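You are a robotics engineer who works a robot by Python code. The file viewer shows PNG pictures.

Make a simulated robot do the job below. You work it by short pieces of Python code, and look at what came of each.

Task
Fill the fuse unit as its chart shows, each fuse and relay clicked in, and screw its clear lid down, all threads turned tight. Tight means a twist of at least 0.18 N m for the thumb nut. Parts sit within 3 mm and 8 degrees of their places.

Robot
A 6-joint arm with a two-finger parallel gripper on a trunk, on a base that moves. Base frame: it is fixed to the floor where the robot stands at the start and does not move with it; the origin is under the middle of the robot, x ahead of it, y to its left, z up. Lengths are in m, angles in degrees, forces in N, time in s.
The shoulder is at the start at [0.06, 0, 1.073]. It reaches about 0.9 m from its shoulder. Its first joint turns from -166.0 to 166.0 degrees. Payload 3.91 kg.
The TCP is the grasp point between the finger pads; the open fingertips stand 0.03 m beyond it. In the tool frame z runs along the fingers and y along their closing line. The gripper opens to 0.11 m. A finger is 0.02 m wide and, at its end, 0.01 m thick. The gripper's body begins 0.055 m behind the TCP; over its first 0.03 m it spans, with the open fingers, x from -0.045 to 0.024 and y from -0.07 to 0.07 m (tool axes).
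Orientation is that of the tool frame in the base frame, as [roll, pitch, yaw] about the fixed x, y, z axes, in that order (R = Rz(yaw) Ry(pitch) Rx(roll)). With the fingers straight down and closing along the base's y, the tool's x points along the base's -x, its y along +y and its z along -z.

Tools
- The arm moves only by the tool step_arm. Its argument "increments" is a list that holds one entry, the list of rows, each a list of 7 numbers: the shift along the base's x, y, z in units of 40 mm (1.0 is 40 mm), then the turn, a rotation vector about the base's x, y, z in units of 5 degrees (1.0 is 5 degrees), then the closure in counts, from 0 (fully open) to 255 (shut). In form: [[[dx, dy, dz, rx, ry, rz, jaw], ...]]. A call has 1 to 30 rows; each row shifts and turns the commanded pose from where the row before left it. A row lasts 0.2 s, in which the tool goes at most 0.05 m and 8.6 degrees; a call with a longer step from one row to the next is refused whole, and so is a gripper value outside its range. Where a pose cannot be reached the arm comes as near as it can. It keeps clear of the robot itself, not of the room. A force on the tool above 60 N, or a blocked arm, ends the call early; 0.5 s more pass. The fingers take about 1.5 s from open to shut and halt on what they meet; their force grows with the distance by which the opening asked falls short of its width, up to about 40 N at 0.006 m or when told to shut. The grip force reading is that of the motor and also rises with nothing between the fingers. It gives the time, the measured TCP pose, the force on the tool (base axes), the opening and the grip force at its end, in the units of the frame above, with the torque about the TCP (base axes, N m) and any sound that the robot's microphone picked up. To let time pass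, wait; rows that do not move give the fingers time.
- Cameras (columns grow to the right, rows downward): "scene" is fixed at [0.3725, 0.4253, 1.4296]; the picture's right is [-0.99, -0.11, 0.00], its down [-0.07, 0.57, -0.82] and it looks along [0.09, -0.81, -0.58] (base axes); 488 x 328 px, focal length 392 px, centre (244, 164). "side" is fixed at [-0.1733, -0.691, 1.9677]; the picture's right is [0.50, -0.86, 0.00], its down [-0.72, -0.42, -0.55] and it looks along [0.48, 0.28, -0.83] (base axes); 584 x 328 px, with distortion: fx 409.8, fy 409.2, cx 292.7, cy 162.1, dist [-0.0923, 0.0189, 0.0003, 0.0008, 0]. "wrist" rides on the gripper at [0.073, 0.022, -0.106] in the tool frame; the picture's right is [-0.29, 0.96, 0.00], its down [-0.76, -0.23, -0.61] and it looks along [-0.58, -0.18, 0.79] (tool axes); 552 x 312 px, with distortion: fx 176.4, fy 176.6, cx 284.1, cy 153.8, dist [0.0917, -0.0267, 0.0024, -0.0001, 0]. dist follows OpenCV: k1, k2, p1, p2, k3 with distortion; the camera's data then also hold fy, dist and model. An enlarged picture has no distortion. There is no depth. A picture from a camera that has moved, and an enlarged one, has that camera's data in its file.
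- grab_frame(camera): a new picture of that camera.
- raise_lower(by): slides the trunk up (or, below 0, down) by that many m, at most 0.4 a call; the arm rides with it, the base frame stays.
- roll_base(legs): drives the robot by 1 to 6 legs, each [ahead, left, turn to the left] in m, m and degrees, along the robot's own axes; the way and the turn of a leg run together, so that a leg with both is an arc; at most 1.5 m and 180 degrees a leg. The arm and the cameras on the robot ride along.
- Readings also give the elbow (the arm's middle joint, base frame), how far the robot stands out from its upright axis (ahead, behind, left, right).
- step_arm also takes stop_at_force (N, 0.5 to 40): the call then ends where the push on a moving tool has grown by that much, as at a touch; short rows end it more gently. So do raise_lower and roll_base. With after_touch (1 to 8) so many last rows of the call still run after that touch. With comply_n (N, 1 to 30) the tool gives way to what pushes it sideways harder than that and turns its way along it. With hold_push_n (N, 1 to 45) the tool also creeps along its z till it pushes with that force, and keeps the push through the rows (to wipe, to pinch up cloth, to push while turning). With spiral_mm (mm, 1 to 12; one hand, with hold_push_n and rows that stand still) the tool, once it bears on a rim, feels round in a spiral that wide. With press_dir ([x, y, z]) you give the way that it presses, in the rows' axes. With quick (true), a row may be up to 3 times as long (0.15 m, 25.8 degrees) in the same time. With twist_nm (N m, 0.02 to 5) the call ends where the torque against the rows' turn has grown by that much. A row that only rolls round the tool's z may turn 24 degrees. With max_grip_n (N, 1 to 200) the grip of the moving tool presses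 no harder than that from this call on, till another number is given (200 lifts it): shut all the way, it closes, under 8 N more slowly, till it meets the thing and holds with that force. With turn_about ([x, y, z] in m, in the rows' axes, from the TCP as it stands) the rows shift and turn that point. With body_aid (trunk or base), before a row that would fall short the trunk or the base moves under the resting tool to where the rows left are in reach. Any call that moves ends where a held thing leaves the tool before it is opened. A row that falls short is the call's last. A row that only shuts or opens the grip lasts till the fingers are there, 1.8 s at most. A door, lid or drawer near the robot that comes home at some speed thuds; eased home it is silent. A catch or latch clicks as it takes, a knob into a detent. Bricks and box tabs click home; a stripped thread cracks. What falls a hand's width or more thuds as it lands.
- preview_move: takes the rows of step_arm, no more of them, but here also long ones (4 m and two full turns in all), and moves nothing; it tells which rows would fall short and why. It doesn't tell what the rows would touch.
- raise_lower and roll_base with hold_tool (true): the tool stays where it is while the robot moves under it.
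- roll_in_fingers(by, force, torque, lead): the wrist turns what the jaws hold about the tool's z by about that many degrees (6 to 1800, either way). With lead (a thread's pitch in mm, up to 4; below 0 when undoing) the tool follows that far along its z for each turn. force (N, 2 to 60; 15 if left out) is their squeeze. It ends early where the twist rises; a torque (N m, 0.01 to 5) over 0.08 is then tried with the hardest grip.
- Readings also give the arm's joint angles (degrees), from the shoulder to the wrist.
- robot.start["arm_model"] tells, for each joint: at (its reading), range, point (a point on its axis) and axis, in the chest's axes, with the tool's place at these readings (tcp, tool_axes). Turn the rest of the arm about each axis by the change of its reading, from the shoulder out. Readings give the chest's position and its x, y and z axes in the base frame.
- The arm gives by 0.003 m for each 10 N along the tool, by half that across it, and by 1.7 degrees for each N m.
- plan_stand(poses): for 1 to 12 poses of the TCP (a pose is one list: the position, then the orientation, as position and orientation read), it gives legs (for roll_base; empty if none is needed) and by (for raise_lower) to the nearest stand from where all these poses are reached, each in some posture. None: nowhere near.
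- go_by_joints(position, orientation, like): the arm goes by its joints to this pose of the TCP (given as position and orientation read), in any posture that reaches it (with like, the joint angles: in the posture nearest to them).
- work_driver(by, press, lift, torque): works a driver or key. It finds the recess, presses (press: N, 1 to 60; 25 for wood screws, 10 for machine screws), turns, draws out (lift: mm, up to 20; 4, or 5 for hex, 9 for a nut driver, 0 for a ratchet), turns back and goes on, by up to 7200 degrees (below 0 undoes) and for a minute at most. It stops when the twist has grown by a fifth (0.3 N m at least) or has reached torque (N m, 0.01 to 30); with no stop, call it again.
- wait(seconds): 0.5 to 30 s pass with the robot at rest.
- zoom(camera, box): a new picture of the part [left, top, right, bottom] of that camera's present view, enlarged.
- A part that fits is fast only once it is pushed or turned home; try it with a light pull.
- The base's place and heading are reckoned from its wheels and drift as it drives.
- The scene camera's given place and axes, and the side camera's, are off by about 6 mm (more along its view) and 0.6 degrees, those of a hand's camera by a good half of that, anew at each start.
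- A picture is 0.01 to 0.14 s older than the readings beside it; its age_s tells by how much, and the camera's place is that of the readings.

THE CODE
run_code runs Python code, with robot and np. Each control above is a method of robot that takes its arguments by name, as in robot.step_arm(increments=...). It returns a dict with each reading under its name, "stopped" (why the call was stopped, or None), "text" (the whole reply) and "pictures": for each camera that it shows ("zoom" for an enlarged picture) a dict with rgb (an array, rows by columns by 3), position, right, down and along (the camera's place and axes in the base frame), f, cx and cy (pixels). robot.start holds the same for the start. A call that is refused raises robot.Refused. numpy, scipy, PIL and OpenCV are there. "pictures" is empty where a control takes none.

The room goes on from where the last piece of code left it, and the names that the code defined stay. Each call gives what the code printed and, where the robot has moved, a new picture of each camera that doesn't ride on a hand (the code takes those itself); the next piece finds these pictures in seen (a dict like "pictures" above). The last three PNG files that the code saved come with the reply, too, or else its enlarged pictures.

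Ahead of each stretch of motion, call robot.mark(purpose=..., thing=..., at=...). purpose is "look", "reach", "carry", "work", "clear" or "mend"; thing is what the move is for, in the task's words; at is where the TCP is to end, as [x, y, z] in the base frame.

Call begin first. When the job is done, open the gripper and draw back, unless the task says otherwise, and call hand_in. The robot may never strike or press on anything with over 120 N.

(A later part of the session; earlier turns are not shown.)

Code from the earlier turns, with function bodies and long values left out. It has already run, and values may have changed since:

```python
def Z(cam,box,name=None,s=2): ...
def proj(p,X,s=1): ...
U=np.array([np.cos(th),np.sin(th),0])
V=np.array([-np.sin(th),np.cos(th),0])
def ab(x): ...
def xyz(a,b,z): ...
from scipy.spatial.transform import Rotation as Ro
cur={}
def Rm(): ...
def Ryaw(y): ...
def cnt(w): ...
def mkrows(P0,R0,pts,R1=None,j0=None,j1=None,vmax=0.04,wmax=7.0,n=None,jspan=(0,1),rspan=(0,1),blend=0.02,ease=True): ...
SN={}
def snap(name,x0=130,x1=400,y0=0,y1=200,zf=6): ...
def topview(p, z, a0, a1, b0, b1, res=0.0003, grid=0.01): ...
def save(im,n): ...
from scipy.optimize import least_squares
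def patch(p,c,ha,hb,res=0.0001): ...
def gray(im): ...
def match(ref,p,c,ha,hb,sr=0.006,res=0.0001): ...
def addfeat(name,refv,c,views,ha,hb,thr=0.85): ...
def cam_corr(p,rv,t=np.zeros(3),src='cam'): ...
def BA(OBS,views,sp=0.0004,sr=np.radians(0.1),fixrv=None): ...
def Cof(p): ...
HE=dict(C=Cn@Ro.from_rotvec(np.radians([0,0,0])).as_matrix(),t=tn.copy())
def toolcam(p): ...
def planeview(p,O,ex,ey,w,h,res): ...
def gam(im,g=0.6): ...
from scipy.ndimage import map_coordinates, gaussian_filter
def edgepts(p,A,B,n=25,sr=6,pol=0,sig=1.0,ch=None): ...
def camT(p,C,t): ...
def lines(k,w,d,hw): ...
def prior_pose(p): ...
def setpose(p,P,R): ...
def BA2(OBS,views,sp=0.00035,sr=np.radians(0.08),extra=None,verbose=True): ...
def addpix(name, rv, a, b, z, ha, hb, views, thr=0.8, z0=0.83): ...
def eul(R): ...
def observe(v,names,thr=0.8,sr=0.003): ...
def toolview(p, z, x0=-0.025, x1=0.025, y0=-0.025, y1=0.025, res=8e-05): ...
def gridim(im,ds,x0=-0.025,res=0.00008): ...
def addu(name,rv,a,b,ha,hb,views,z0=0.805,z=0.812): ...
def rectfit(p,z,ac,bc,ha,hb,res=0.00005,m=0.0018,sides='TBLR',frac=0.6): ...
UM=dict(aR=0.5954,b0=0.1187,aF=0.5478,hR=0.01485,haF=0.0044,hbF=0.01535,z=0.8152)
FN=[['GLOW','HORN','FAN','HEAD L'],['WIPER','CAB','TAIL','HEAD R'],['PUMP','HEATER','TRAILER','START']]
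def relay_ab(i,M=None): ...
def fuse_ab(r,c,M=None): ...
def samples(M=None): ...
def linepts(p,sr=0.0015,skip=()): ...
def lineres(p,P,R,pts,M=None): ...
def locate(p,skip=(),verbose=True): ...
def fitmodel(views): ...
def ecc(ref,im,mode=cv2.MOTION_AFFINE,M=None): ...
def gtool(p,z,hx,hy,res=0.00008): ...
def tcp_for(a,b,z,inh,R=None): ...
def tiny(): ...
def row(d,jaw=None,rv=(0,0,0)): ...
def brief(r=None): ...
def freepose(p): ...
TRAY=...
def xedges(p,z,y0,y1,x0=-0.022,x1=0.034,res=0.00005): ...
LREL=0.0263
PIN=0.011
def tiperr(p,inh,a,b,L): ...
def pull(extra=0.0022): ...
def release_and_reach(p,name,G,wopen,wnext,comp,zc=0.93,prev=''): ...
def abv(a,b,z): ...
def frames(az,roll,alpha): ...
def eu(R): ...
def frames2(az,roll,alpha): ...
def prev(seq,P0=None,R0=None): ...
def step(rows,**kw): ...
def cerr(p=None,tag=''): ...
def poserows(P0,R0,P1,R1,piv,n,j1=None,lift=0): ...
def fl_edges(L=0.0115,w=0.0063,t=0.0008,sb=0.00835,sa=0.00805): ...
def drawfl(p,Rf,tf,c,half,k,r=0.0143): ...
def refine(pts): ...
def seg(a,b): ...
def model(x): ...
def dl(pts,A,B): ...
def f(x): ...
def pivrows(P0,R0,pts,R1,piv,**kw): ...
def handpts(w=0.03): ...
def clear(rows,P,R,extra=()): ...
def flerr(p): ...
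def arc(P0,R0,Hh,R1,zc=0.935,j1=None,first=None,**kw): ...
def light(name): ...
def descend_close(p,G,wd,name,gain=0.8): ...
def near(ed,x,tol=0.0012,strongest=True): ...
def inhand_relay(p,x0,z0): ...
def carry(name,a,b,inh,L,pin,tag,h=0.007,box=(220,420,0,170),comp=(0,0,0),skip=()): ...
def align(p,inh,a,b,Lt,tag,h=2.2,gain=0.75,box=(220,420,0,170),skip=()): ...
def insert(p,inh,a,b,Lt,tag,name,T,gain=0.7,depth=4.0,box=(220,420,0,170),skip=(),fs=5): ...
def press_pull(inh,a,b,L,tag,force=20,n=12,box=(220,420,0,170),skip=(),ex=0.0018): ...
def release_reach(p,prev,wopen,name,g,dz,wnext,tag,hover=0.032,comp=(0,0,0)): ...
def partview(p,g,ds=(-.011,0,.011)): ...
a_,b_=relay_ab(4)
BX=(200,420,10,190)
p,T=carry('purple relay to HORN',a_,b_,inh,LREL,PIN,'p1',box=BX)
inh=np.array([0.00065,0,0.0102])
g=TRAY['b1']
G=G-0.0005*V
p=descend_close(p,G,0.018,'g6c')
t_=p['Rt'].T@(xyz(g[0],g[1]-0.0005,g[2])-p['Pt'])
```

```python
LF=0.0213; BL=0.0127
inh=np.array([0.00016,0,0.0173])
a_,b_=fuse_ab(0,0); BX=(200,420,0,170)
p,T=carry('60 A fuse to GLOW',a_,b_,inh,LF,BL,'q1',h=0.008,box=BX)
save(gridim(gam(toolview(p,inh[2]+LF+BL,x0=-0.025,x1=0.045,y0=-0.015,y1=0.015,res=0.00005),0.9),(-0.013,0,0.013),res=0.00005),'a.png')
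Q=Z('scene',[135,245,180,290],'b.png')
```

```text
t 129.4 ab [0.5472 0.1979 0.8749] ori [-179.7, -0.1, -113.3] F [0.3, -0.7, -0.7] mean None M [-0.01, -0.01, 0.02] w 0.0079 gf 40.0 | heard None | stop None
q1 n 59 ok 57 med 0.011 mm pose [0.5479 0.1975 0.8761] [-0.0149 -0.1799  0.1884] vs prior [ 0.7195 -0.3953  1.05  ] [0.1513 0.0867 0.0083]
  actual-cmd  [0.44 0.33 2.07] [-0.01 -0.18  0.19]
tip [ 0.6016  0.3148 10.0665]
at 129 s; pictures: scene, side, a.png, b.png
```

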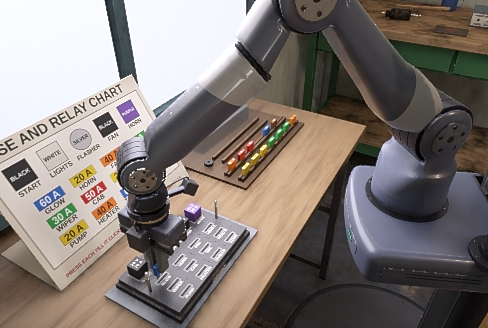

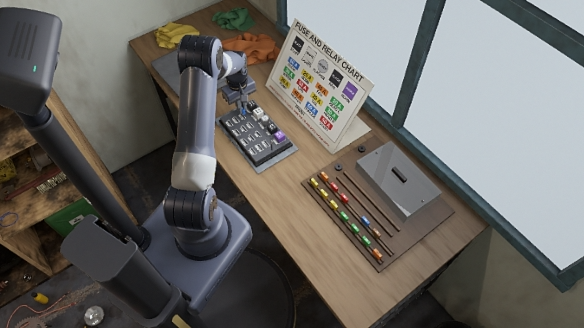

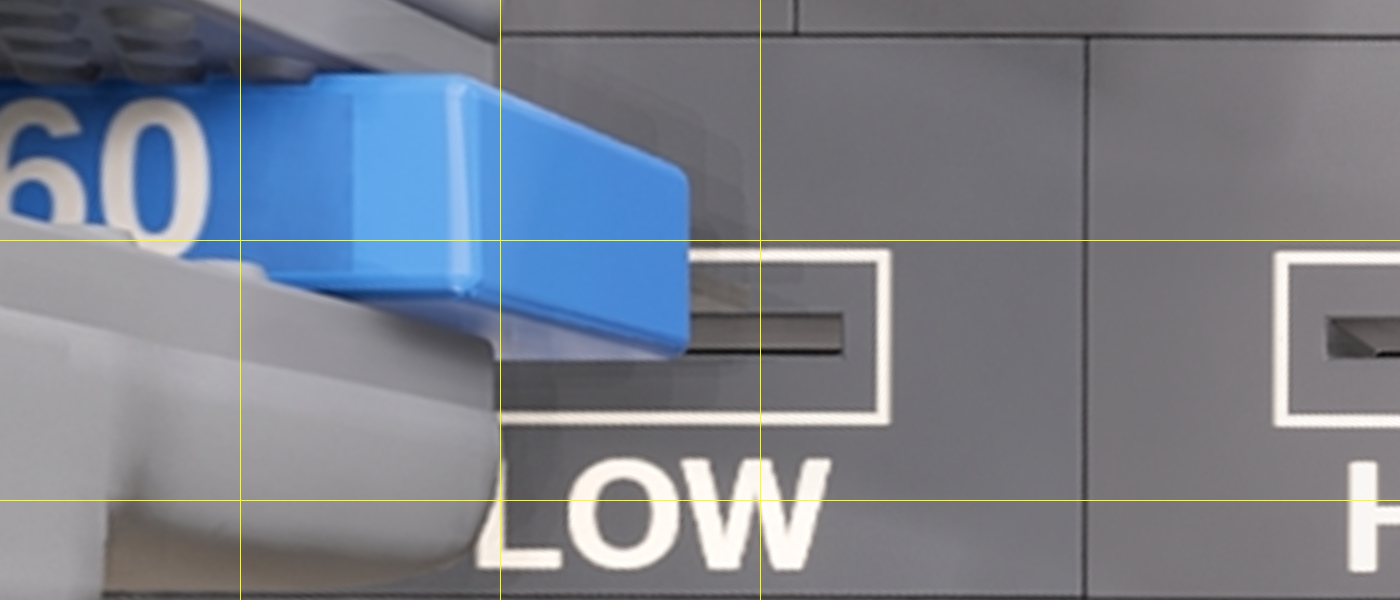

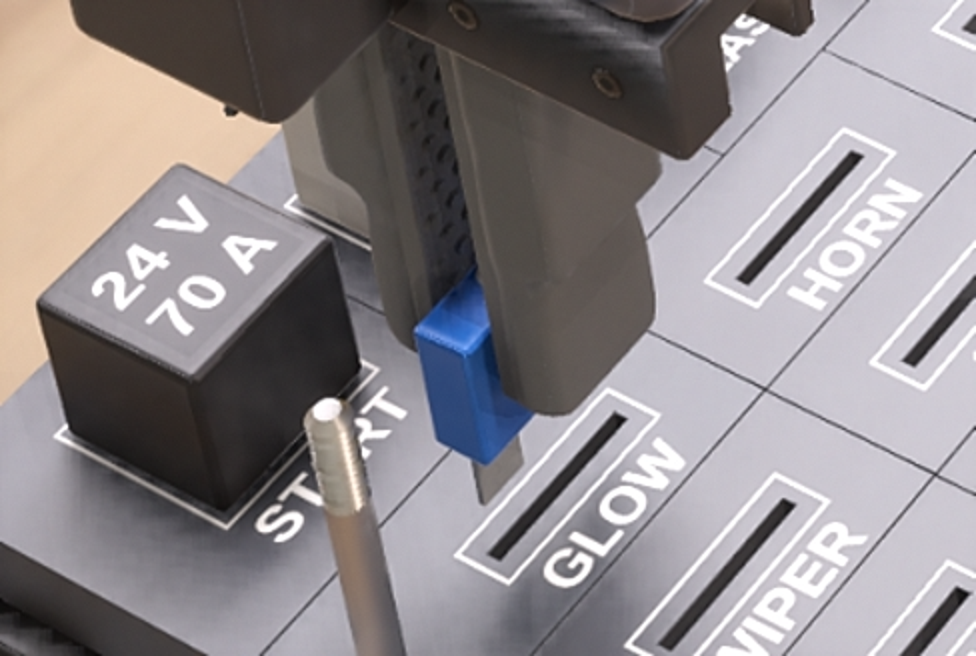

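```python
def inhand_fuse(p,x0,z0):
    cx,cz=HE['t'][0],HE['t'][2]; D=0.016-cz
    e1=xedges(p,0.016,-0.0035,-0.0018); e2=xedges(p,0.016,-0.003,0.002); e3=xedges(p,0.016,0.001,0.005)
    ap=lambda x,z:cx-(cx-x)*D/(z-cz)
    x3=near(e3,ap(x0+0.0146,z0+0.0209),0.0015); k3=(cx-x3)/D
    xs=cx-k3*(z0-cz+0.0209)-0.0146; out=[(xs,z0)]; wts=[1.0]
    x1=near(e1,ap(xs-0.0144,z0+0.0007),0.0008)
    if x1 is not None:
        k1=(cx-x1)/D; d=(0.029-0.0007*k1+0.0209*k3)/(k1-k3); out.append((cx-k3*(d+0.0209)-0.0146,d+cz)); wts.append(1.5)
    l1=near(e1,ap(xs-0.010,z0),0.0007); l2=near(e2,ap(xs+0.010,z0),0.0007)
    if l1 is not None and l2 is not None:
        d2=D*0.020/(l2-l1)
        if abs(d2+cz-z0)<0.002: out.append((cx-k3*(d2+0.0209)-0.0146,d2+cz)); wts.append(1.5)
    o=np.average(out,0,wts); print('in hand (height, sil, label)',np.round(np.array(out)*1000,2).tolist(),'guess',np.round([x0*1000,z0*1000],2),'->',o*1000); return np.array([o[0],0,o[1]])
inh=inhand_fuse(p,0.0003,0.0173)
p=align(p,inh,a_,b_,LF+BL,'q2',box=BX)
p=insert(p,inh,a_,b_,LF+BL,'q3','60 A fuse into GLOW',T,box=BX)
save(gam(toolview(p,inh[2]+LF+BL,x0=-0.01,x1=0.03,y0=-0.01,y1=0.01,res=0.00005),0.9),'a.png')
```

```text
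in hand (height, sil, label) [[0.19, 17.3], [0.18, 17.33], [-0.49, 18.96]] guess [ 0.3 17.3] -> [-0.071  17.9333]
t 130.2 ab [0.5474 0.1969 0.8682] ori [-179.9, -0.3, -113.9] F [0.1, -0.1, -0.2] mean None M [0.02, -0.03, 0.02] w 0.0079 gf 40.0 | heard None | stop None
q2 n 59 ok 57 med 0.012 mm pose [0.5471 0.1963 0.8695] [-0.1155 -0.1164 -0.3136] vs prior [-0.5644 -0.3678  1.3142] [0.132  0.0155 0.1251]
  actual-cmd  [-0.02 -0.49  2.01] [-0.12 -0.21 -0.22]
tip [-0.2816 -0.7768  2.8705]
t 131.6 ab [0.5469 0.1966 0.8628] ori [-179.8, -0.1, -113.8] F [0.6, 1.7, 1.4] mean None M [0.06, -0.05, -0.01] w 0.0079 gf 40.4 | heard None | stop None
q3 n 55 ok 53 med 0.012 mm pose [0.5472 0.1969 0.8638] [-0.1133 -0.2063 -0.2647] vs prior [-0.1819 -0.476   0.7368] [ 0.0473 -0.009   0.0769]
tip [-0.0118 -0.2138 -2.8892]
at 132 s; pictures: scene, side, a.png
```

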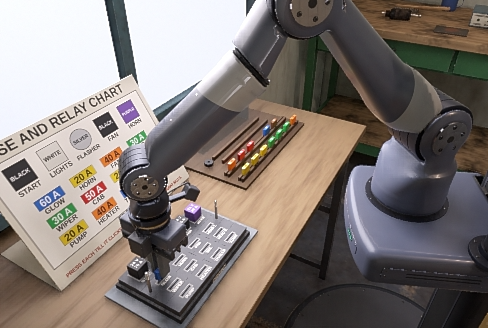

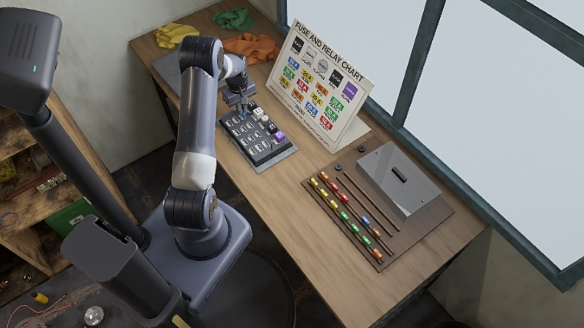

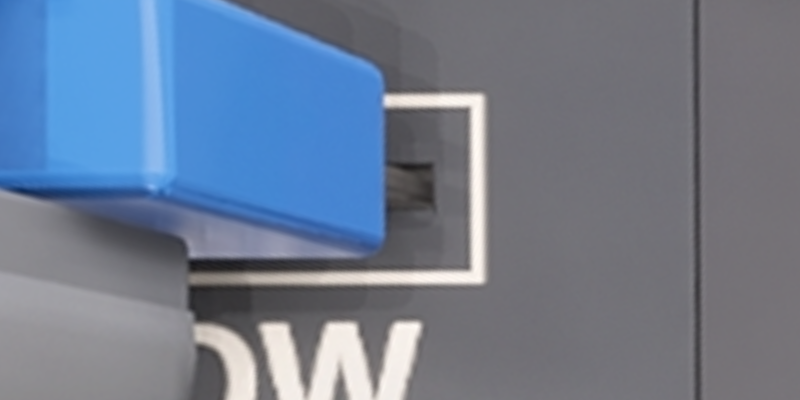

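```python
inh=np.array([0.00018,0,0.0173])
p,ok=press_pull(inh,a_,b_,LF,'q4',box=BX,n=13); print(ok)
inhand_fuse(p,inh[0],inh[2])
Q=Z('scene',[135,250,180,290],'b.png',1)
```

```text
t 134.2 ab [0.5468 0.1974 0.8537] ori [-179.9, -0.1, -113.8] F [0.2, 0.6, 2.8] mean None M [0.05, -0.01, 0.06] w 0.0079 gf 40.4 | heard snap | stop stopped in row 11: the force on the tool changed by as much as was asked; the commanded pose now lies on the row's line, as far along as the tool got
q4a n 52 ok 50 med 0.012 mm pose [0.5474 0.1969 0.8543] [-0.0806 -0.0958 -0.2166] vs prior [ 0.2731 -0.8968  0.7435] [ 0.0534 -0.0201  0.1103]
bottom [ 0.0191 -0.3965  0.9938]
t 135.1 ab [0.5468 0.1974 0.8537] ori [-179.9, -0.1, -113.8] F [-0.4, 1.3, -4.3] mean [0.93, 1.39, -3.16] M [0.04, 0.0, 0.05] w 0.0079 gf 40.6 | heard None | stop None
q4b n 52 ok 50 med 0.013 mm pose [0.5474 0.1969 0.8543] [-0.058  -0.0712 -0.2237] vs prior [ 0.2437 -0.9029  0.7396] [ 0.0615 -0.011   0.1057]
bottom after pull [ 0.0263 -0.4002  0.996 ]
True
in hand (height, sil, label) [[0.65, 17.3], [1.12, 16.13], [-0.05, 19.03]] guess [ 0.18 17.3 ] -> [ 0.5645 17.5089]
at 135 s; pictures: scene, side, b.png
```

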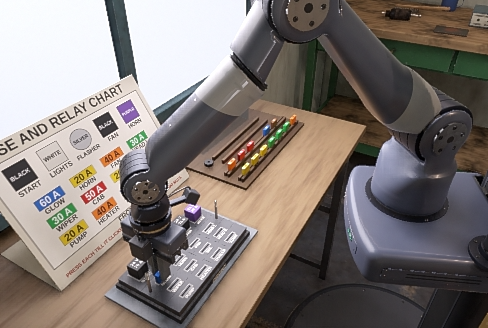

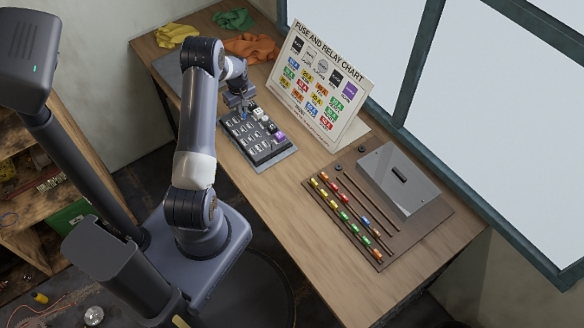

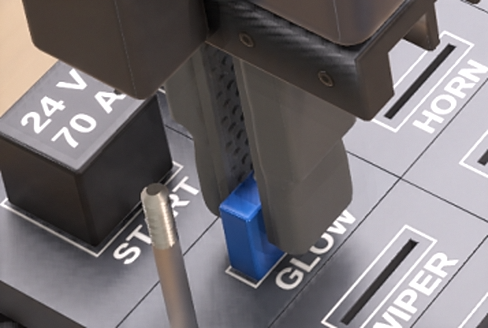

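```python
locate(SN['u1']); TP=[]
def addtext(v,a,bs):
    for b in bs:
        c=np.array([a,b,UM['z']]); ref=gray(patch(SN[v],c,0.0039,0.0038))
        if ref.std()>25: TP.append((c,ref))
for r_ in range(3):
    for c_ in range(4):
        a,b=fuse_ab(r_,c_); addtext('u1' if (r_,c_)!=(0,0) else 'u2',a-0.0093,[b+0.007,b,b-0.007])
for i,v in((0,'u2'),(1,'u2'),(2,'w1'),(3,'u1'),(4,'u1')):
    a,b=relay_ab(i); addtext(v,a-0.0203,[b,b-0.007] if i==0 else [b+0.007,b,b-0.007])
print(len(TP))
def textpts(p,sr=0.002):
    out=[]
    for c,ref in TP:
        X=xyz(*c)
        if (X-p['position'])@p['along']<0.02: continue
        u,v=proj(p,X)
        if not(40<u<p['rgb'].shape[1]-40 and 40<v<p['rgb'].shape[0]-40): continue
        c2,q=match(ref,p,c,0.0039,0.0038,sr)
        if q>0.95: out.append((c,proj(p,xyz(*c2))))
    return out
def textres(p,P,R,tp):
    if not tp: return np.zeros(0)
    uv=np.array([t[1] for t in tp]); c=np.array([t[0] for t in tp])
    d=np.c_[(uv-[p['cx'],p['cy']])/p['f'],np.ones(len(uv))]@(R@HE['C']).T; o=P+R@HE['t']
    X=o+d*((UM['z']-o[2])/d[:,2])[:,None]; return np.r_[X@U-c[:,0],X@V-c[:,1]]
BIAS=xyz(0,-0.0005,0.0008)
def locate(p,skip=(),verbose=True):
    P0,R0=prior_pose(p); P0=P0+BIAS; R0=Ro.from_rotvec(xyz(0.12,-0.03,0.05),degrees=True).as_matrix()@R0
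    setpose(p,P0,R0); x=np.zeros(6)
    for it in range(2):
        tp=textpts(p,0.0025 if it==0 else 0.001); pts=linepts(p,0.0025 if it==0 else 0.0012,skip) if (it==1 or len(tp)<4) else {}
        def f(x):
            P,R=P0+x[3:],Ro.from_rotvec(x[:3]).as_matrix()@R0
            return np.r_[x[:3]/np.radians(0.08),x[3:]/0.0007,textres(p,P,R,tp)/0.00004,(lineres(p,P,R,pts)/0.00004 if pts else [])]
        s=least_squares(f,x,x_scale=1e-3,loss='soft_l1'); s=least_squares(f,s.x,x_scale=1e-3,loss='cauchy',f_scale=2); x=s.x
        setpose(p,P0+x[3:],Ro.from_rotvec(x[:3]).as_matrix()@R0)
    p['pts']=pts; p['ok']=int((np.abs(s.fun[6:])<3).sum())
    if verbose: print(p['name'],'text',len(tp),'lines',len(pts),'ok',p['ok'],'med %.3f'%(np.median(np.abs(s.fun[6:]))*0.04),'pose',ab(p['Pt']),np.round(eul(p['Rt']),2),'vs prior',np.round(ab(x[3:])*1000,1))
    assert p['ok']>=14
    return p
for v in('q1','q3','q4b','p4b','k4b'): locate(SN[v])
def cedges(p,z,y0,y1,x0=-0.022,x1=0.034,res=0.00005):
    im=toolview(p,z,x0,x1,y0,y1,res).astype(np.float32); ch=np.stack([im[...,0]-im[...,1],im[...,1]-im[...,2],im[...,2]-im[...,0]],-1)
    g=np.stack([gaussian_filter(ch[...,i],(3,2.5),order=(0,1)) for i in range(3)],-1); m=np.linalg.norm(np.median(g,0),axis=1)
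    return [(x0+(i+0.5+0.5*(m[i-1]-m[i+1])/(m[i-1]-2*m[i]+m[i+1]))*res,m[i]) for i in range(1,len(m)-1) if m[i]>m[i-1] and m[i]>=m[i+1] and m[i]>1.5]
def inhand_fuse(p,x0,z0):
    cx,cz=HE['t'][0],HE['t'][2]; D=0.016-cz; ap=lambda x,z:cx-(cx-x)*D/(z-cz)
    x3=near(cedges(p,0.016,0.001,0.005),ap(x0+0.0146,z0+0.0209),0.0018); k3=(cx-x3)/D
    xs=cx-k3*(z0-cz+0.0209)-0.0146; out=[(xs,z0)]; wts=[1.0]
    x1=near(cedges(p,0.016,-0.0033,-0.0018),ap(xs-0.0144,z0+0.0007),0.0007)
    if x1 is not None:
        k1=(cx-x1)/D; d=(0.029-0.0007*k1+0.0209*k3)/(k1-k3)
        out.append((cx-k3*(d+0.0209)-0.0146,d+cz)); wts.append(1.5 if abs(d+cz-z0)<0.0015 else 0)
    o=np.average(out,0,wts); print('in hand (height, sil)',np.round(np.array(out)*1000,2).tolist(),'guess',np.round([x0*1000,z0*1000],2),'->',np.round(o*1000,2)); return np.array([o[0],0,o[1]])
for v in('g6c','q1','q2','q3','q4b'): inhand_fuse(SN[v],0.0003,0.0173)
tiny()
```

```text
u1 n 121 ok 120 med 0.016 mm pose [0.5852 0.0838 0.9345] [ 0.2281 -0.4011  0.03  ] vs prior [ 0.2544 -0.1715  0.3044] [0.1601 0.0056 0.0164]
50
q1 text 20 lines 59 ok 97 med 0.013 pose [0.5479 0.1975 0.8761] [ 0.02 -0.18  0.19] vs prior [0.7 0.1 0.3]
q3 text 21 lines 55 ok 95 med 0.012 pose [0.5472 0.1968 0.8638] [-0.08 -0.23 -0.26] vs prior [-0.2 -0.  -0. ]
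q4b text 19 lines 53 ok 89 med 0.013 pose [0.5474 0.1968 0.8543] [-0.02 -0.1  -0.22] vs prior [ 0.2 -0.4 -0. ]
p4b text 10 lines 39 ok 59 med 0.011 pose [0.5955 0.0299 0.8521] [ 0.05 -0.06  0.09] vs prior [ 0.9  0.2 -0.2]
k4b text 16 lines 55 ok 87 med 0.012 pose [0.5955 0.0744 0.8526] [-0.24  0.18  0.01] vs prior [ 0.9  0.4 -0.5]
in hand (height, sil) [[0.13, 17.3], [0.07, 17.43]] guess [ 0.3 17.3] -> [ 0.09 17.38]
in hand (height, sil) [[0.17, 17.3], [0.1, 17.46]] guess [ 0.3 17.3] -> [ 0.13 17.4 ]
in hand (height, sil) [[0.17, 17.3], [0.12, 17.41]] guess [ 0.3 17.3] -> [ 0.14 17.37]
in hand (height, sil) [[0.18, 17.3], [0.16, 17.35]] guess [ 0.3 17.3] -> [ 0.17 17.33]
in hand (height, sil) [[0.17, 17.3], [0.15, 17.35]] guess [ 0.3 17.3] -> [ 0.16 17.33]
at 135 s; pictures: none, as the robot has not moved
```

```python
REFV={'o1':'v3','r1':'v3','r2':'v3','y1':'v3','y2':'v3','y3':'v1','g1':'v1','g2':'v1','g3':'v1','o2':'v1','b2':'v1'}
AMP={'y':20,'g':30,'o':40,'r':50,'b':60}
def boxfor(r_,c_): return (200,420,0,170) if c_<3 else (170,400,20,195)
def fetch(p,prev,key,r_,c_):
    g=TRAY[key]; name='%d A fuse'%AMP[key[0]]; tag=key
    p,G=release_reach(p,prev,0.015,name,g,0.016,0.024,tag+'h',hover=0.028) if prev else (p,xyz(g[0],g[1],g[2]+0.016))
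    c=np.array(g); ref=gray(patch(SN[REFV[key]],c,0.0037,0.0065)); c2,q=match(ref,p,c,0.0037,0.0065,0.004)
    print('tray match',q,None if c2 is None else (c2-c)*1000); assert q>0.8
    v1=partview(p,g,(-0.0146,0.0146))[130:370]
    G=G+xyz(*(c2-c))*0.7
    p=descend_close(p,G,0.018,tag+'c'); assert 0.007<cur['width']<0.009
    t_=p['Rt'].T@(xyz(*(c+0.7*(c2-c)))-p['Pt']); inh=inhand_fuse(p,t_[0],t_[2]); z0=t_[2]
    a,b=fuse_ab(r_,c_)
    p,T=carry(name+' to '+FN[r_][c_],a,b,inh,LF,BL,tag+'1',h=0.006,box=boxfor(r_,c_),comp=(0.0004,0.0003,0.0012))
    inh=inhand_fuse(p,inh[0],z0)
    v2=topview(p,UM['z'],a-0.017,a+0.019,b-0.035,b+0.04,0.00015,0)
    save(np.hstack([v1,v2]),'a.png')
    return p,T,inh
p,T,inh=fetch(SN['q4b'],'60 A fuse','y1',0,1)
```

```text
t 140.0 ab [ 0.5804 -0.1871  0.8697] ori [-179.9, 0.1, -113.8] F [0.2, -0.6, 0.4] mean None M [-0.01, -0.04, 0.01] w 0.0237 gf 0.0 | heard None | stop None
  actual-cmd  [-0.15  0.62  0.36] [ 0.07 -0.1  -0.3 ]
tray match 0.98656636 [ 0.328  -0.4324  0.    ]
t 141.8 ab [ 0.5823 -0.1886  0.8427] ori [179.9, 0.0, -113.4] F [-0.8, 0.3, -0.3] mean None M [-0.01, 0.01, -0.02] w 0.0182 gf 0.0 | heard None | stop None
t 142.4 ab [ 0.5809 -0.1879  0.8427] ori [179.8, 0.0, -113.4] F [0.0, -0.4, 1.4] mean [0.13, 0.02, 0.12] M [0.02, 0.02, -0.01] w 0.0076 gf 40.5 | heard None | stop None
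  actual-cmd  [-0.41 -0.32  1.92] [ 0.03  0.16 -0.11]
err [-0.3283 -0.7493  1.5559] [-0.0053  0.2145  0.0385]
in hand (height, sil) [[-0.92, 17.55], [-0.6, 16.78]] guess [-0.75 17.55] -> [-0.73 17.09]
t 145.9 ab [0.5474 0.1455 0.871 ] ori [179.8, 0.0, -113.4] F [-0.8, -0.7, -0.2] mean None M [0.02, 0.03, -0.01] w 0.0076 gf 40.0 | heard None | stop None
y11 text 25 lines 74 ok 122 med 0.009 pose [0.5466 0.1451 0.8723] [0.09 0.11 0.14] vs prior [-0.1  0.2 -0. ]
  actual-cmd  [-0.44  1.06  1.64] [0.09 0.11 0.14]
tip [-0.9365  0.8441  6.4458]
in hand (height, sil) [[-0.89, 17.55], [-0.5, 16.61]] guess [-0.73 17.55] -> [-0.66 16.99]
at 146 s; pictures: scene, side, a.png
```

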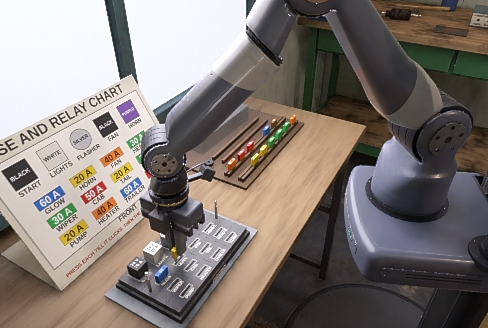

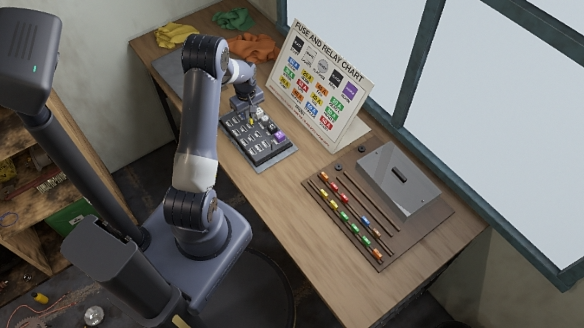

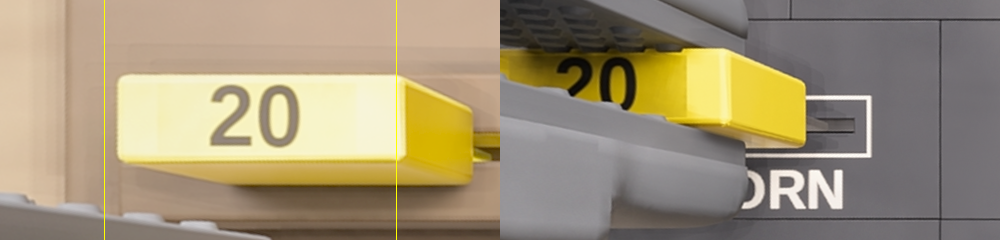

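```python
def seat(p,T,inh,key,r_,c_):
    a,b=fuse_ab(r_,c_); BX=boxfor(r_,c_); name='%d A fuse into %s'%(AMP[key[0]],FN[r_][c_])
    p=align(p,inh,a,b,LF+BL,key+'2',box=BX,h=1.8)
    p=insert(p,inh,a,b,LF+BL,key+'3',name,T,box=BX,depth=4.5)
    ok=False
    if tiperr(p,inh,a,b,LF+BL)[2]<-1.2:
        p,ok=press_pull(inh,a,b,LF,key+'4',box=BX,n=14); inhand_fuse(p,inh[0],inh[2])
    print('SEATED' if ok else 'NOT SEATED',name)
    save(topview(p,UM['z'],a-0.017,a+0.019,b-0.035,b+0.04,0.00015,0),'b.png')
    return p,ok
p,ok=seat(p,T,inh,'y1',0,1)
```

```text
t 146.7 ab [0.5476 0.1461 0.8683] ori [179.9, 0.0, -113.4] F [-1.1, 0.4, -0.4] mean None M [-0.01, 0.0, -0.01] w 0.0076 gf 39.8 | heard None | stop None
y12 text 25 lines 74 ok 122 med 0.010 pose [0.5468 0.1444 0.8689] [0.1  0.09 0.14] vs prior [-0.3 -0.5  0.6]
  actual-cmd  [-0.9   0.96  2.55] [0.15 0.14 0.21]
tip [-0.7224  0.138   3.1797]
t 148.3 ab [0.5483 0.1449 0.8612] ori [179.9, 0.0, -113.4] F [-0.8, -0.1, 2.4] mean None M [0.05, -0.01, 0.02] w 0.0076 gf 40.0 | heard None | stop None
y13 text 25 lines 69 ok 118 med 0.011 pose [0.5476 0.1441 0.8624] [0.16 0.07 0.12] vs prior [-0.4  0.3  0.2]
tip [ 0.0885 -0.126  -3.2666]
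t 150.7 ab [0.5487 0.1445 0.853 ] ori [179.9, -0.2, -113.5] F [-1.8, -1.5, 3.4] mean None M [0.02, 0.01, 0.01] w 0.0076 gf 39.9 | heard snap | stop stopped in row 10: the force on the tool changed by as much as was asked; the commanded pose now lies on the row's line, as far along as the tool got
y14a text 23 lines 64 ok 109 med 0.010 pose [0.5476 0.1444 0.8537] [-0.12  0.04  0.04] vs prior [-0.3  0.4 -0.2]
bottom [ 0.0948 -0.046   0.6746]
t 151.6 ab [0.5485 0.1446 0.8531] ori [-179.9, -0.4, -113.5] F [2.5, -4.4, -5.3] mean [2.14, -3.77, -6.0] M [-0.21, -0.1, 0.0] w 0.0076 gf 40.2 | heard None | stop None
y14b text 23 lines 64 ok 109 med 0.010 pose [0.5473 0.1445 0.8538] [-0.23 -0.19  0.04] vs prior [-0.9  0.2  0. ]
bottom after pull [ 0.0344 -0.0051  0.786 ]
in hand (height, sil) [[-0.66, 16.99], [-0.51, 16.61]] guess [-0.66 16.99] -> [-0.57 16.76]
SEATED 20 A fuse into HORN
at 152 s; pictures: scene, side, b.png
```

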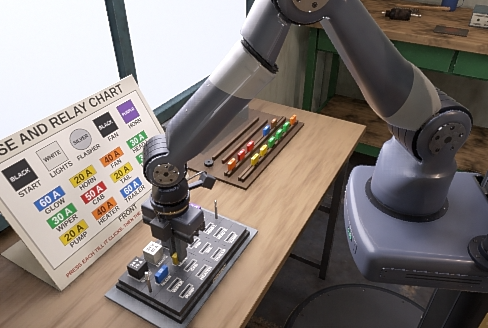

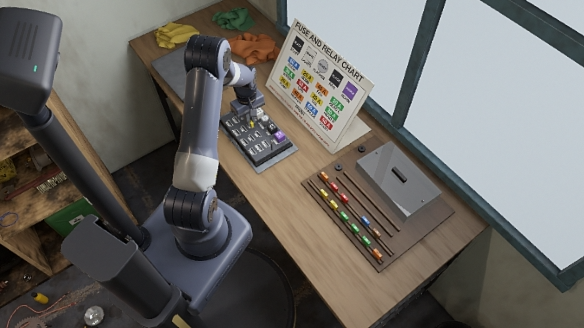

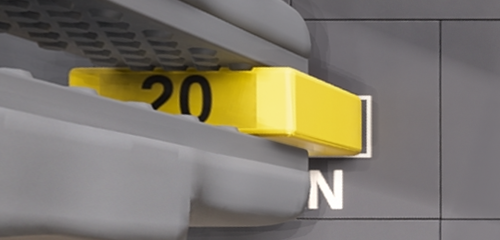

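```python
p,T,inh=fetch(p,'20 A fuse','o1',0,2)
p,ok=seat(p,T,inh,'o1',0,2)
```

```text
t 157.9 ab [ 0.6242 -0.1895  0.8702] ori [180.0, 0.1, -113.5] F [0.5, -0.6, -0.9] mean None M [0.02, -0.02, 0.03] w 0.0235 gf 0.0 | heard None | stop None
  actual-cmd  [ 0.64 -2.61  1.02] [0.12 0.05 0.04]
tray match 0.9763593 [ 0.2289 -0.512   0.    ]
t 159.8 ab [ 0.624  -0.1856  0.8418] ori [179.7, 0.0, -113.4] F [0.0, -0.5, 0.0] mean None M [-0.04, 0.03, -0.03] w 0.0175 gf 0.1 | heard None | stop None
t 160.4 ab [ 0.6248 -0.1868  0.8416] ori [179.7, 0.0, -113.4] F [-0.4, 0.1, 0.6] mean [-0.11, -0.33, -0.06] M [0.01, 0.01, -0.01] w 0.0076 gf 40.2 | heard None | stop None
  actual-cmd  [ 0.29 -0.33  1.73] [0.01 0.33 0.11]
err [-0.2541  1.8229  0.713 ] [-0.0466  0.3038  0.0899]
in hand (height, sil) [[1.1, 16.71], [1.14, 16.62]] guess [ 1.81 16.71] -> [ 1.12 16.66]
t 163.7 ab [0.546  0.0941 0.8713] ori [179.7, 0.0, -113.4] F [-0.6, 0.3, -0.3] mean None M [-0.01, 0.01, 0.0] w 0.0075 gf 40.0 | heard None | stop None
o11 text 23 lines 73 ok 118 med 0.010 pose [0.5465 0.0926 0.8726] [0.05 0.29 0.14] vs prior [-0.1 -0.7 -0.6]
  actual-cmd  [-0.54 -1.26  2.41] [0.05 0.29 0.14]
tip [-1.1969 -1.5132  7.2119]
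in hand (height, sil) [[1.13, 16.71], [1.22, 16.48]] guess [ 1.12 16.71] -> [ 1.18 16.57]
t 164.3 ab [0.5474 0.0944 0.8651] ori [-179.9, 0.1, -113.8] F [-1.0, 0.3, 0.1] mean None M [0.05, 0.0, -0.01] w 0.0075 gf 40.1 | heard None | stop None
o12 text 24 lines 69 ok 116 med 0.011 pose [0.5478 0.0934 0.8672] [ 0.22 -0.11 -0.35] vs prior [ 0.4 -0.6  0.7]
  actual-cmd  [ 0.02 -1.63  1.95] [ 0.25  0.04 -0.28]
tip [ 0.4742 -0.5897  1.8801]
t 165.8 ab [0.5484 0.0955 0.8618] ori [-179.8, 0.1, -113.8] F [1.0, 0.1, 2.0] mean None M [-0.03, -0.01, 0.02] w 0.0075 gf 40.2 | heard None | stop None
o13 text 24 lines 68 ok 115 med 0.011 pose [0.5473 0.0945 0.8629] [ 0.23 -0.2  -0.3 ] vs prior [-0.5 -0.1 -0.2]
tip [ 0.031   0.4468 -2.4363]
t 168.2 ab [0.5472 0.0956 0.853 ] ori [-180.0, 0.1, -113.7] F [-0.4, 1.6, 3.0] mean None M [0.04, -0.01, 0.06] w 0.0075 gf 39.5 | heard snap | stop stopped in row 9: the force on the tool changed by as much as was asked; the commanded pose now lies on the row's line, as far along as the tool got
o14a text 23 lines 63 ok 108 med 0.010 pose [0.5475 0.0946 0.8535] [ 0.16 -0.07 -0.17] vs prior [-0.2 -0.9  0.2]
bottom [0.0575 0.5098 0.938 ]
t 169.0 ab [0.5472 0.0956 0.853 ] ori [-180.0, 0.1, -113.7] F [1.0, 2.0, -6.2] mean [1.68, 1.98, -5.95] M [0.07, -0.03, 0.09] w 0.0075 gf 40.4 | heard None | stop None
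o14b text 23 lines 64 ok 109 med 0.011 pose [0.5475 0.0946 0.8536] [ 0.2  -0.02 -0.17] vs prior [-0.2 -0.9  0.2]
bottom after pull [0.0642 0.4949 0.9813]
in hand (height, sil) [[1.18, 16.57], [1.23, 16.45]] guess [ 1.18 16.57] -> [ 1.21 16.5 ]
SEATED 40 A fuse into FAN
at 169 s; pictures: scene, side, a.png, b.png
```

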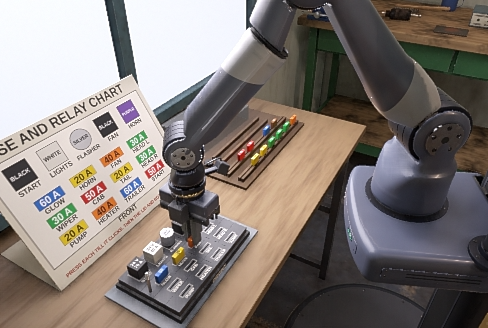

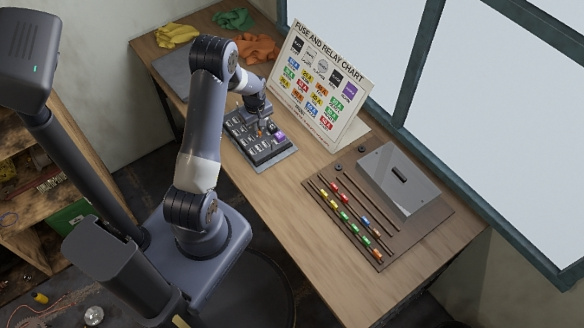

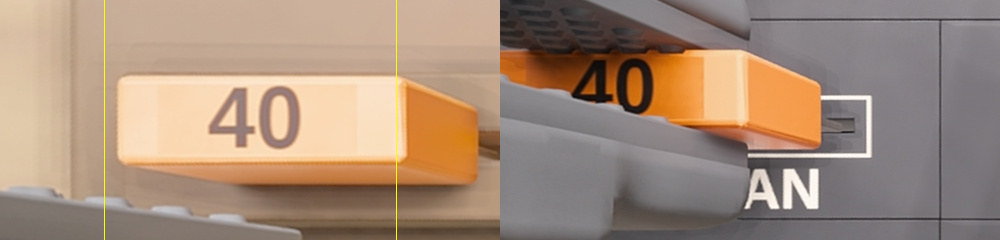

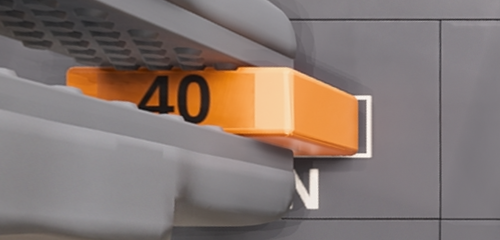

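```python
arc.__defaults__=(0.952,None,None)
p,T,inh=fetch(p,'40 A fuse','g1',0,3)
p,ok=seat(p,T,inh,'g1',0,3)
```

```text
t 174.4 ab [ 0.5802 -0.3404  0.8705] ori [-179.8, -0.1, -113.6] F [-0.8, -0.5, -0.2] mean None M [0.02, 0.0, 0.02] w 0.0235 gf 0.1 | heard None | stop None
  actual-cmd  [-0.89 -0.64  1.14] [-0.07 -0.14 -0.21]
tray match 0.9648812 [-0.0816 -0.1139  0.    ]
t 176.7 ab [ 0.5834 -0.3406  0.8417] ori [179.8, 0.1, -113.6] F [-0.6, 1.3, -0.4] mean None M [0.0, 0.0, 0.04] w 0.0182 gf 0.0 | heard None | stop None
t 177.2 ab [ 0.5839 -0.3407  0.8422] ori [179.8, 0.1, -113.6] F [-0.3, -0.3, 0.4] mean [-0.17, -0.1, 0.03] M [0.01, 0.0, 0.0] w 0.0078 gf 39.9 | heard None | stop None
  actual-cmd  [ 1.41 -1.12  1.99] [ 0.03  0.12 -0.32]
err [ 2.1338 -0.5965  0.851 ] [ 0.0607  0.1955 -0.2111]
in hand (height, sil) [[-0.53, 16.86], [-0.48, 16.74]] guess [-0.57 16.86] -> [-0.5  16.79]
t 181.1 ab [0.5466 0.041  0.8726] ori [179.9, 0.1, -113.7] F [0.6, -0.1, 0.1] mean None M [0.0, -0.03, -0.04] w 0.0078 gf 40.2 | heard None | stop None
g11 text 14 lines 45 ok 73 med 0.018 pose [0.5469 0.0406 0.8728] [ 0.15  0.18 -0.11] vs prior [-0.  -0.4 -0.1]
  actual-cmd  [-0.18  0.38  2.5 ] [ 0.15  0.18 -0.11]
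tip [-0.7333  0.21    7.3059]
in hand (height, sil) [[-0.54, 16.86], [-0.47, 16.68]] guess [-0.5  16.86] -> [-0.49 16.75]
t 181.8 ab [0.5469 0.0411 0.8682] ori [179.8, 0.2, -113.6] F [0.0, 1.1, 0.1] mean None M [0.0, -0.01, 0.01] w 0.0078 gf 39.7 | heard None | stop None
g12 text 14 lines 43 ok 70 med 0.017 pose [0.5468 0.0398 0.8684] [ 0.17  0.17 -0.07] vs prior [-0.4 -0.6 -0. ]
  actual-cmd  [-0.67 -0.41  3.08] [ 0.25  0.26 -0.13]
tip [-0.7563 -0.654   2.9322]
t 183.7 ab [0.5483 0.0408 0.8616] ori [179.6, 0.1, -113.6] F [-2.1, 0.9, 2.7] mean None M [0.03, 0.13, 0.03] w 0.0078 gf 39.8 | heard None | stop None
g13 text 13 lines 38 ok 64 med 0.016 pose [0.548  0.0401 0.862 ] [ 0.16  0.34 -0.05] vs prior [ 0.   0.  -0.6]
tip [ 0.2671 -0.3024 -3.5089]
t 186.0 ab [0.5473 0.0424 0.8521] ori [179.9, -0.3, -113.6] F [-2.1, -2.0, 2.4] mean None M [0.02, 0.02, 0.01] w 0.0078 gf 40.0 | heard snap | stop stopped in row 9: the force on the tool changed by as much as was asked; the commanded pose now lies on the row's line, as far along as the tool got
g14a text 13 lines 37 ok 63 med 0.014 pose [0.5477 0.0408 0.8538] [-0.19  0.09 -0.06] vs prior [ 0.  -0.9  0.5]
bottom [0.2171 0.0947 0.9804]
t 186.8 ab [0.5473 0.0422 0.8522] ori [-180.0, -0.2, -113.6] F [-0.2, 2.0, -5.5] mean [0.65, 1.49, -4.29] M [0.05, -0.03, 0.01] w 0.0078 gf 41.0 | heard None | stop None
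g14b text 13 lines 37 ok 63 med 0.014 pose [0.5477 0.0406 0.8538] [-0.02  0.02 -0.04] vs prior [-0.1 -0.4  0.1]
bottom after pull [0.1948 0.0681 1.0073]
in hand (height, sil) [[-0.49, 16.75], [-0.46, 16.68]] guess [-0.49 16.75] -> [-0.48 16.71]
SEATED 30 A fuse into HEAD L
at 187 s; pictures: scene, side, a.png, b.png
```

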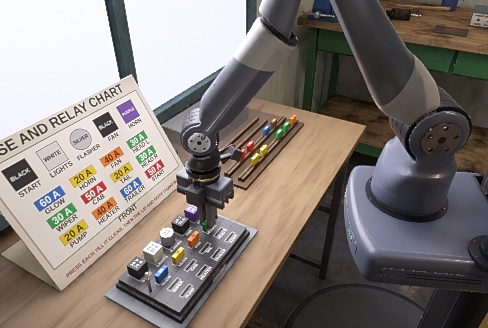

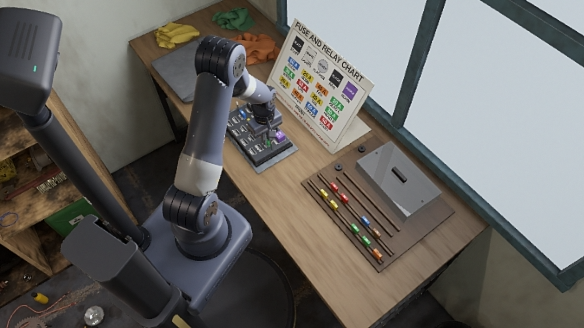

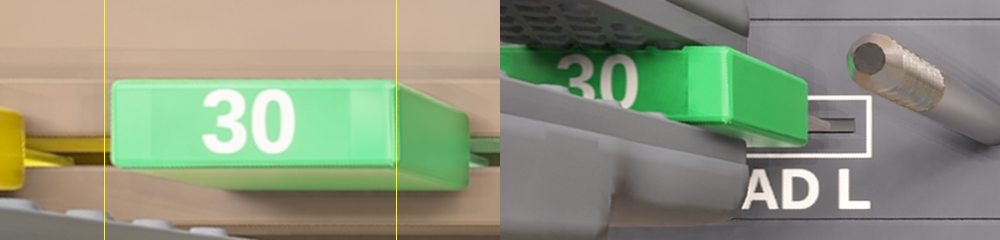

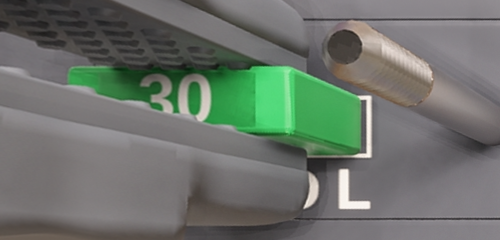

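```python
p,T,inh=fetch(p,'30 A fuse','g2',1,0)
p,ok=seat(p,T,inh,'g2',1,0)
```

```text
t 192.5 ab [ 0.5819 -0.3925  0.8704] ori [179.9, -0.3, -113.6] F [0.4, 0.6, -0.5] mean None M [-0.01, 0.01, 0.0] w 0.0236 gf 0.1 | heard None | stop None
  actual-cmd  [ 0.38 -0.57  0.5 ] [-0.21  0.08 -0.14]
tray match 0.9795262 [0.0345 0.4723 0.    ]
t 194.3 ab [ 0.5817 -0.3922  0.8426] ori [-179.8, 0.2, -113.6] F [-0.2, 0.1, -0.8] mean None M [0.03, -0.04, 0.0] w 0.0183 gf 0.1 | heard None | stop None
t 194.9 ab [ 0.5829 -0.3913  0.8425] ori [-179.9, 0.2, -113.6] F [-0.9, 0.2, 0.2] mean [-0.43, -0.23, -0.12] M [0.02, 0.05, 0.0] w 0.0078 gf 40.3 | heard None | stop None
  actual-cmd  [ 1.37 -1.29  1.14] [ 0.03  0.02 -0.18]
err [ 1.0628 -0.9017  0.641 ] [ 0.1378 -0.018  -0.1111]
in hand (height, sil) [[-0.43, 16.64], [-0.24, 16.16]] guess [-0.86 16.64] -> [-0.32 16.36]
t 200.3 ab [0.5206 0.1977 0.8696] ori [-179.9, 0.1, -113.6] F [-0.7, 0.5, 0.0] mean None M [-0.02, 0.0, 0.0] w 0.0077 gf 39.9 | heard None | stop None
g21 text 12 lines 41 ok 62 med 0.018 pose [0.521  0.1972 0.8709] [ 0.11 -0.03 -0.01] vs prior [ 0.  -0.2  0.1]
  actual-cmd  [1.91 0.74 1.  ] [ 0.11 -0.03 -0.01]
tip [1.5382 0.5332 5.799 ]
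in hand (height, sil) [[-0.42, 16.64], [-0.2, 16.11]] guess [-0.32 16.64] -> [-0.29 16.32]
t 201.0 ab [0.5203 0.196  0.8666] ori [-179.9, 0.1, -113.6] F [-0.1, 0.8, 0.3] mean None M [0.0, 0.01, 0.05] w 0.0077 gf 40.2 | heard None | stop None
g22 text 13 lines 41 ok 64 med 0.019 pose [0.5202 0.1962 0.8669] [ 0.08 -0.02 -0.02] vs prior [-0.9  0.4 -0.9]
  actual-cmd  [2.31 0.11 0.63] [ 0.14 -0.03 -0.03]
tip [ 0.782  -0.4801  1.8369]
t 202.5 ab [0.5192 0.1965 0.8625] ori [-179.9, 0.3, -113.6] F [0.0, 1.6, 3.3] mean None M [0.04, 0.0, 0.01] w 0.0077 gf 40.0 | heard None | stop None
g23 text 13 lines 37 ok 61 med 0.018 pose [0.5197 0.1959 0.8625] [ 0.24 -0.01  0.  ] vs prior [ 0.2 -0.   0.3]
tip [ 0.2987 -0.6198 -2.5889]
t 205.2 ab [0.5184 0.1959 0.8512] ori [-179.7, 0.2, -113.7] F [0.6, 0.4, 2.9] mean None M [-0.03, 0.01, -0.02] w 0.0077 gf 40.0 | heard snap | stop stopped in row 11: the force on the tool changed by as much as was asked; the commanded pose now lies on the row's line, as far along as the tool got
g24a text 13 lines 36 ok 60 med 0.017 pose [0.5194 0.1961 0.8532] [ 0.24 -0.28 -0.02] vs prior [ 0.7  0.6 -0.1]
bottom [ 0.1629 -0.4785  0.8111]
t 206.0 ab [0.5184 0.1959 0.8513] ori [-179.8, 0.2, -113.7] F [5.1, 3.6, -4.0] mean [4.48, 4.12, -3.41] M [0.13, -0.17, -0.01] w 0.0077 gf 39.8 | heard None | stop None
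g24b text 13 lines 36 ok 60 med 0.017 pose [0.5195 0.196  0.8532] [ 0.34 -0.14 -0.02] vs prior [0.7 0.6 0.2]
bottom after pull [ 0.1465 -0.5049  0.8489]
in hand (height, sil) [[-0.29, 16.32], [-0.17, 16.03]] guess [-0.29 16.32] -> [-0.22 16.15]
SEATED 30 A fuse into WIPER
at 206 s; pictures: scene, side, a.png, b.png
```

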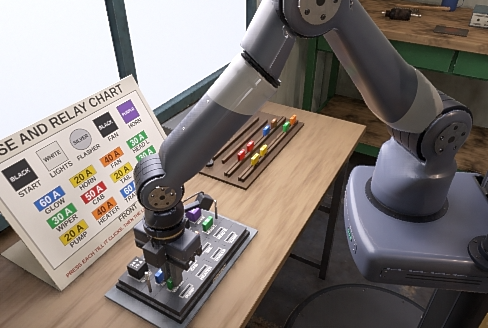

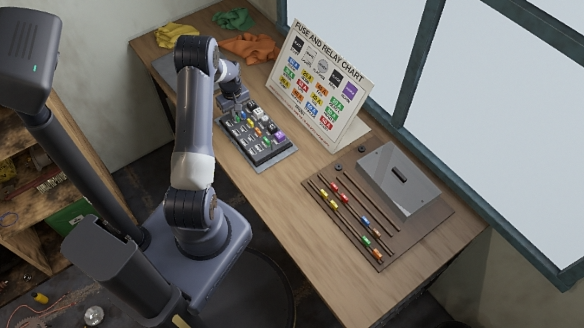

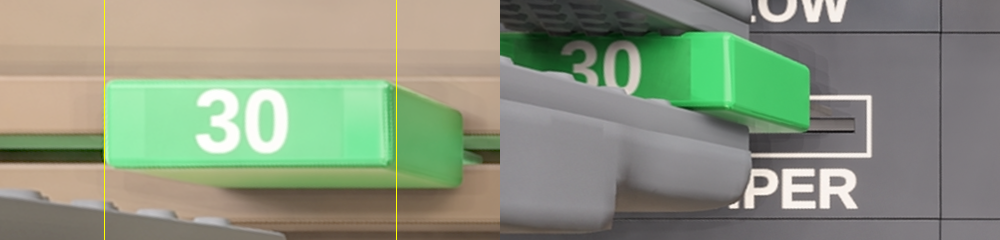

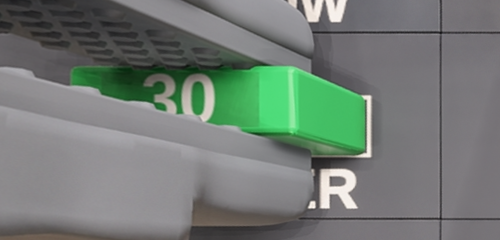

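```python
p,T,inh=fetch(p,'30 A fuse','r1',1,1)
p,ok=seat(p,T,inh,'r1',1,1)
```

```text
t 211.8 ab [ 0.6236 -0.2377  0.8688] ori [179.9, -0.1, -113.6] F [-0.8, -0.7, -1.2] mean None M [0.02, 0.02, -0.02] w 0.0238 gf 0.1 | heard None | stop None
  actual-cmd  [-0.52  1.16  0.11] [-0.12  0.08 -0.09]
tray match 0.9935558 [0.6848 0.5153 0.    ]
t 213.8 ab [ 0.6247 -0.2389  0.8403] ori [179.9, -0.3, -113.4] F [-1.0, 0.3, 0.5] mean None M [-0.01, 0.01, -0.03] w 0.018 gf 0.0 | heard None | stop None
t 214.6 ab [ 0.6237 -0.2394  0.8408] ori [179.8, -0.3, -113.4] F [-0.3, 0.8, 1.1] mean [-0.04, 0.2, -0.01] M [0.02, 0.03, -0.01] w 0.0077 gf 40.4 | heard None | stop None
  actual-cmd  [-1.69 -0.11 -0.45] [-0.41  0.23 -0.01]
err [-1.3715 -1.111  -0.5601] [-0.3544  0.1906  0.0376]
in hand (height, sil) [[-0.94, 15.43], [-0.69, 14.85]] guess [-1.21 15.43] -> [-0.79 15.08]
t 219.5 ab [0.5179 0.1436 0.8692] ori [179.8, -0.4, -113.4] F [0.1, 0.3, 0.4] mean None M [0.01, -0.01, -0.03] w 0.0077 gf 39.8 | heard None | stop None
r11 text 18 lines 48 ok 83 med 0.011 pose [0.5183 0.1438 0.871 ] [-0.38  0.12  0.06] vs prior [-0.2  0.2  0.3]
  actual-cmd  [-0.78 -0.19  2.37] [-0.38  0.12  0.06]
tip [-1.2819 -0.8113  7.1618]
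in hand (height, sil) [[-0.91, 15.43], [-0.64, 14.8]] guess [-0.79 15.43] -> [-0.75 15.05]
t 220.5 ab [0.5195 0.1429 0.8632] ori [179.8, -0.4, -113.4] F [-0.2, 0.3, 0.3] mean None M [0.01, -0.01, -0.05] w 0.0077 gf 39.7 | heard None | stop None
r12 text 19 lines 46 ok 83 med 0.011 pose [0.5186 0.1435 0.8659] [-0.37  0.11  0.06] vs prior [-0.4  1.   1.2]
  actual-cmd  [-1.36 -0.92  2.16] [-0.56  0.17  0.09]
tip [-0.9462 -1.109   2.1377]
t 222.1 ab [0.521  0.1451 0.8591] ori [179.9, -0.4, -113.5] F [-2.2, 1.4, 2.5] mean None M [0.05, 0.08, -0.03] w 0.0077 gf 40.1 | heard None | stop None
r13 text 18 lines 44 ok 80 med 0.011 pose [0.5197 0.1442 0.8601] [-0.23  0.14  0.04] vs prior [-1.2 -0.3 -0.1]
tip [ 0.149  -0.3274 -3.6553]
t 224.5 ab [0.52   0.1457 0.8507] ori [-179.9, -0.4, -113.6] F [1.1, -1.1, 2.5] mean None M [-0.08, -0.03, -0.03] w 0.0077 gf 40.2 | heard snap | stop stopped in row 10: the force on the tool changed by as much as was asked; the commanded pose now lies on the row's line, as far along as the tool got
r14a text 16 lines 41 ok 73 med 0.010 pose [0.5194 0.1447 0.8517] [-0.32 -0.19  0.02] vs prior [-0.2 -0.3  0.5]
bottom [0.0829 0.1636 0.657 ]
t 225.4 ab [0.52   0.1457 0.8508] ori [-179.8, -0.4, -113.5] F [1.0, -1.2, -4.3] mean [1.45, -2.15, -3.84] M [-0.05, -0.04, -0.02] w 0.0077 gf 39.7 | heard None | stop None
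r14b text 16 lines 40 ok 72 med 0.010 pose [0.5194 0.1447 0.8518] [-0.31 -0.21  0.03] vs prior [-0.2 -0.3  0.4]
bottom after pull [0.0659 0.1641 0.6718]
in hand (height, sil) [[-0.75, 15.05], [-0.62, 14.74]] guess [-0.75 15.05] -> [-0.67 14.87]
SEATED 50 A fuse into CAB
at 225 s; pictures: scene, side, a.png, b.png
```

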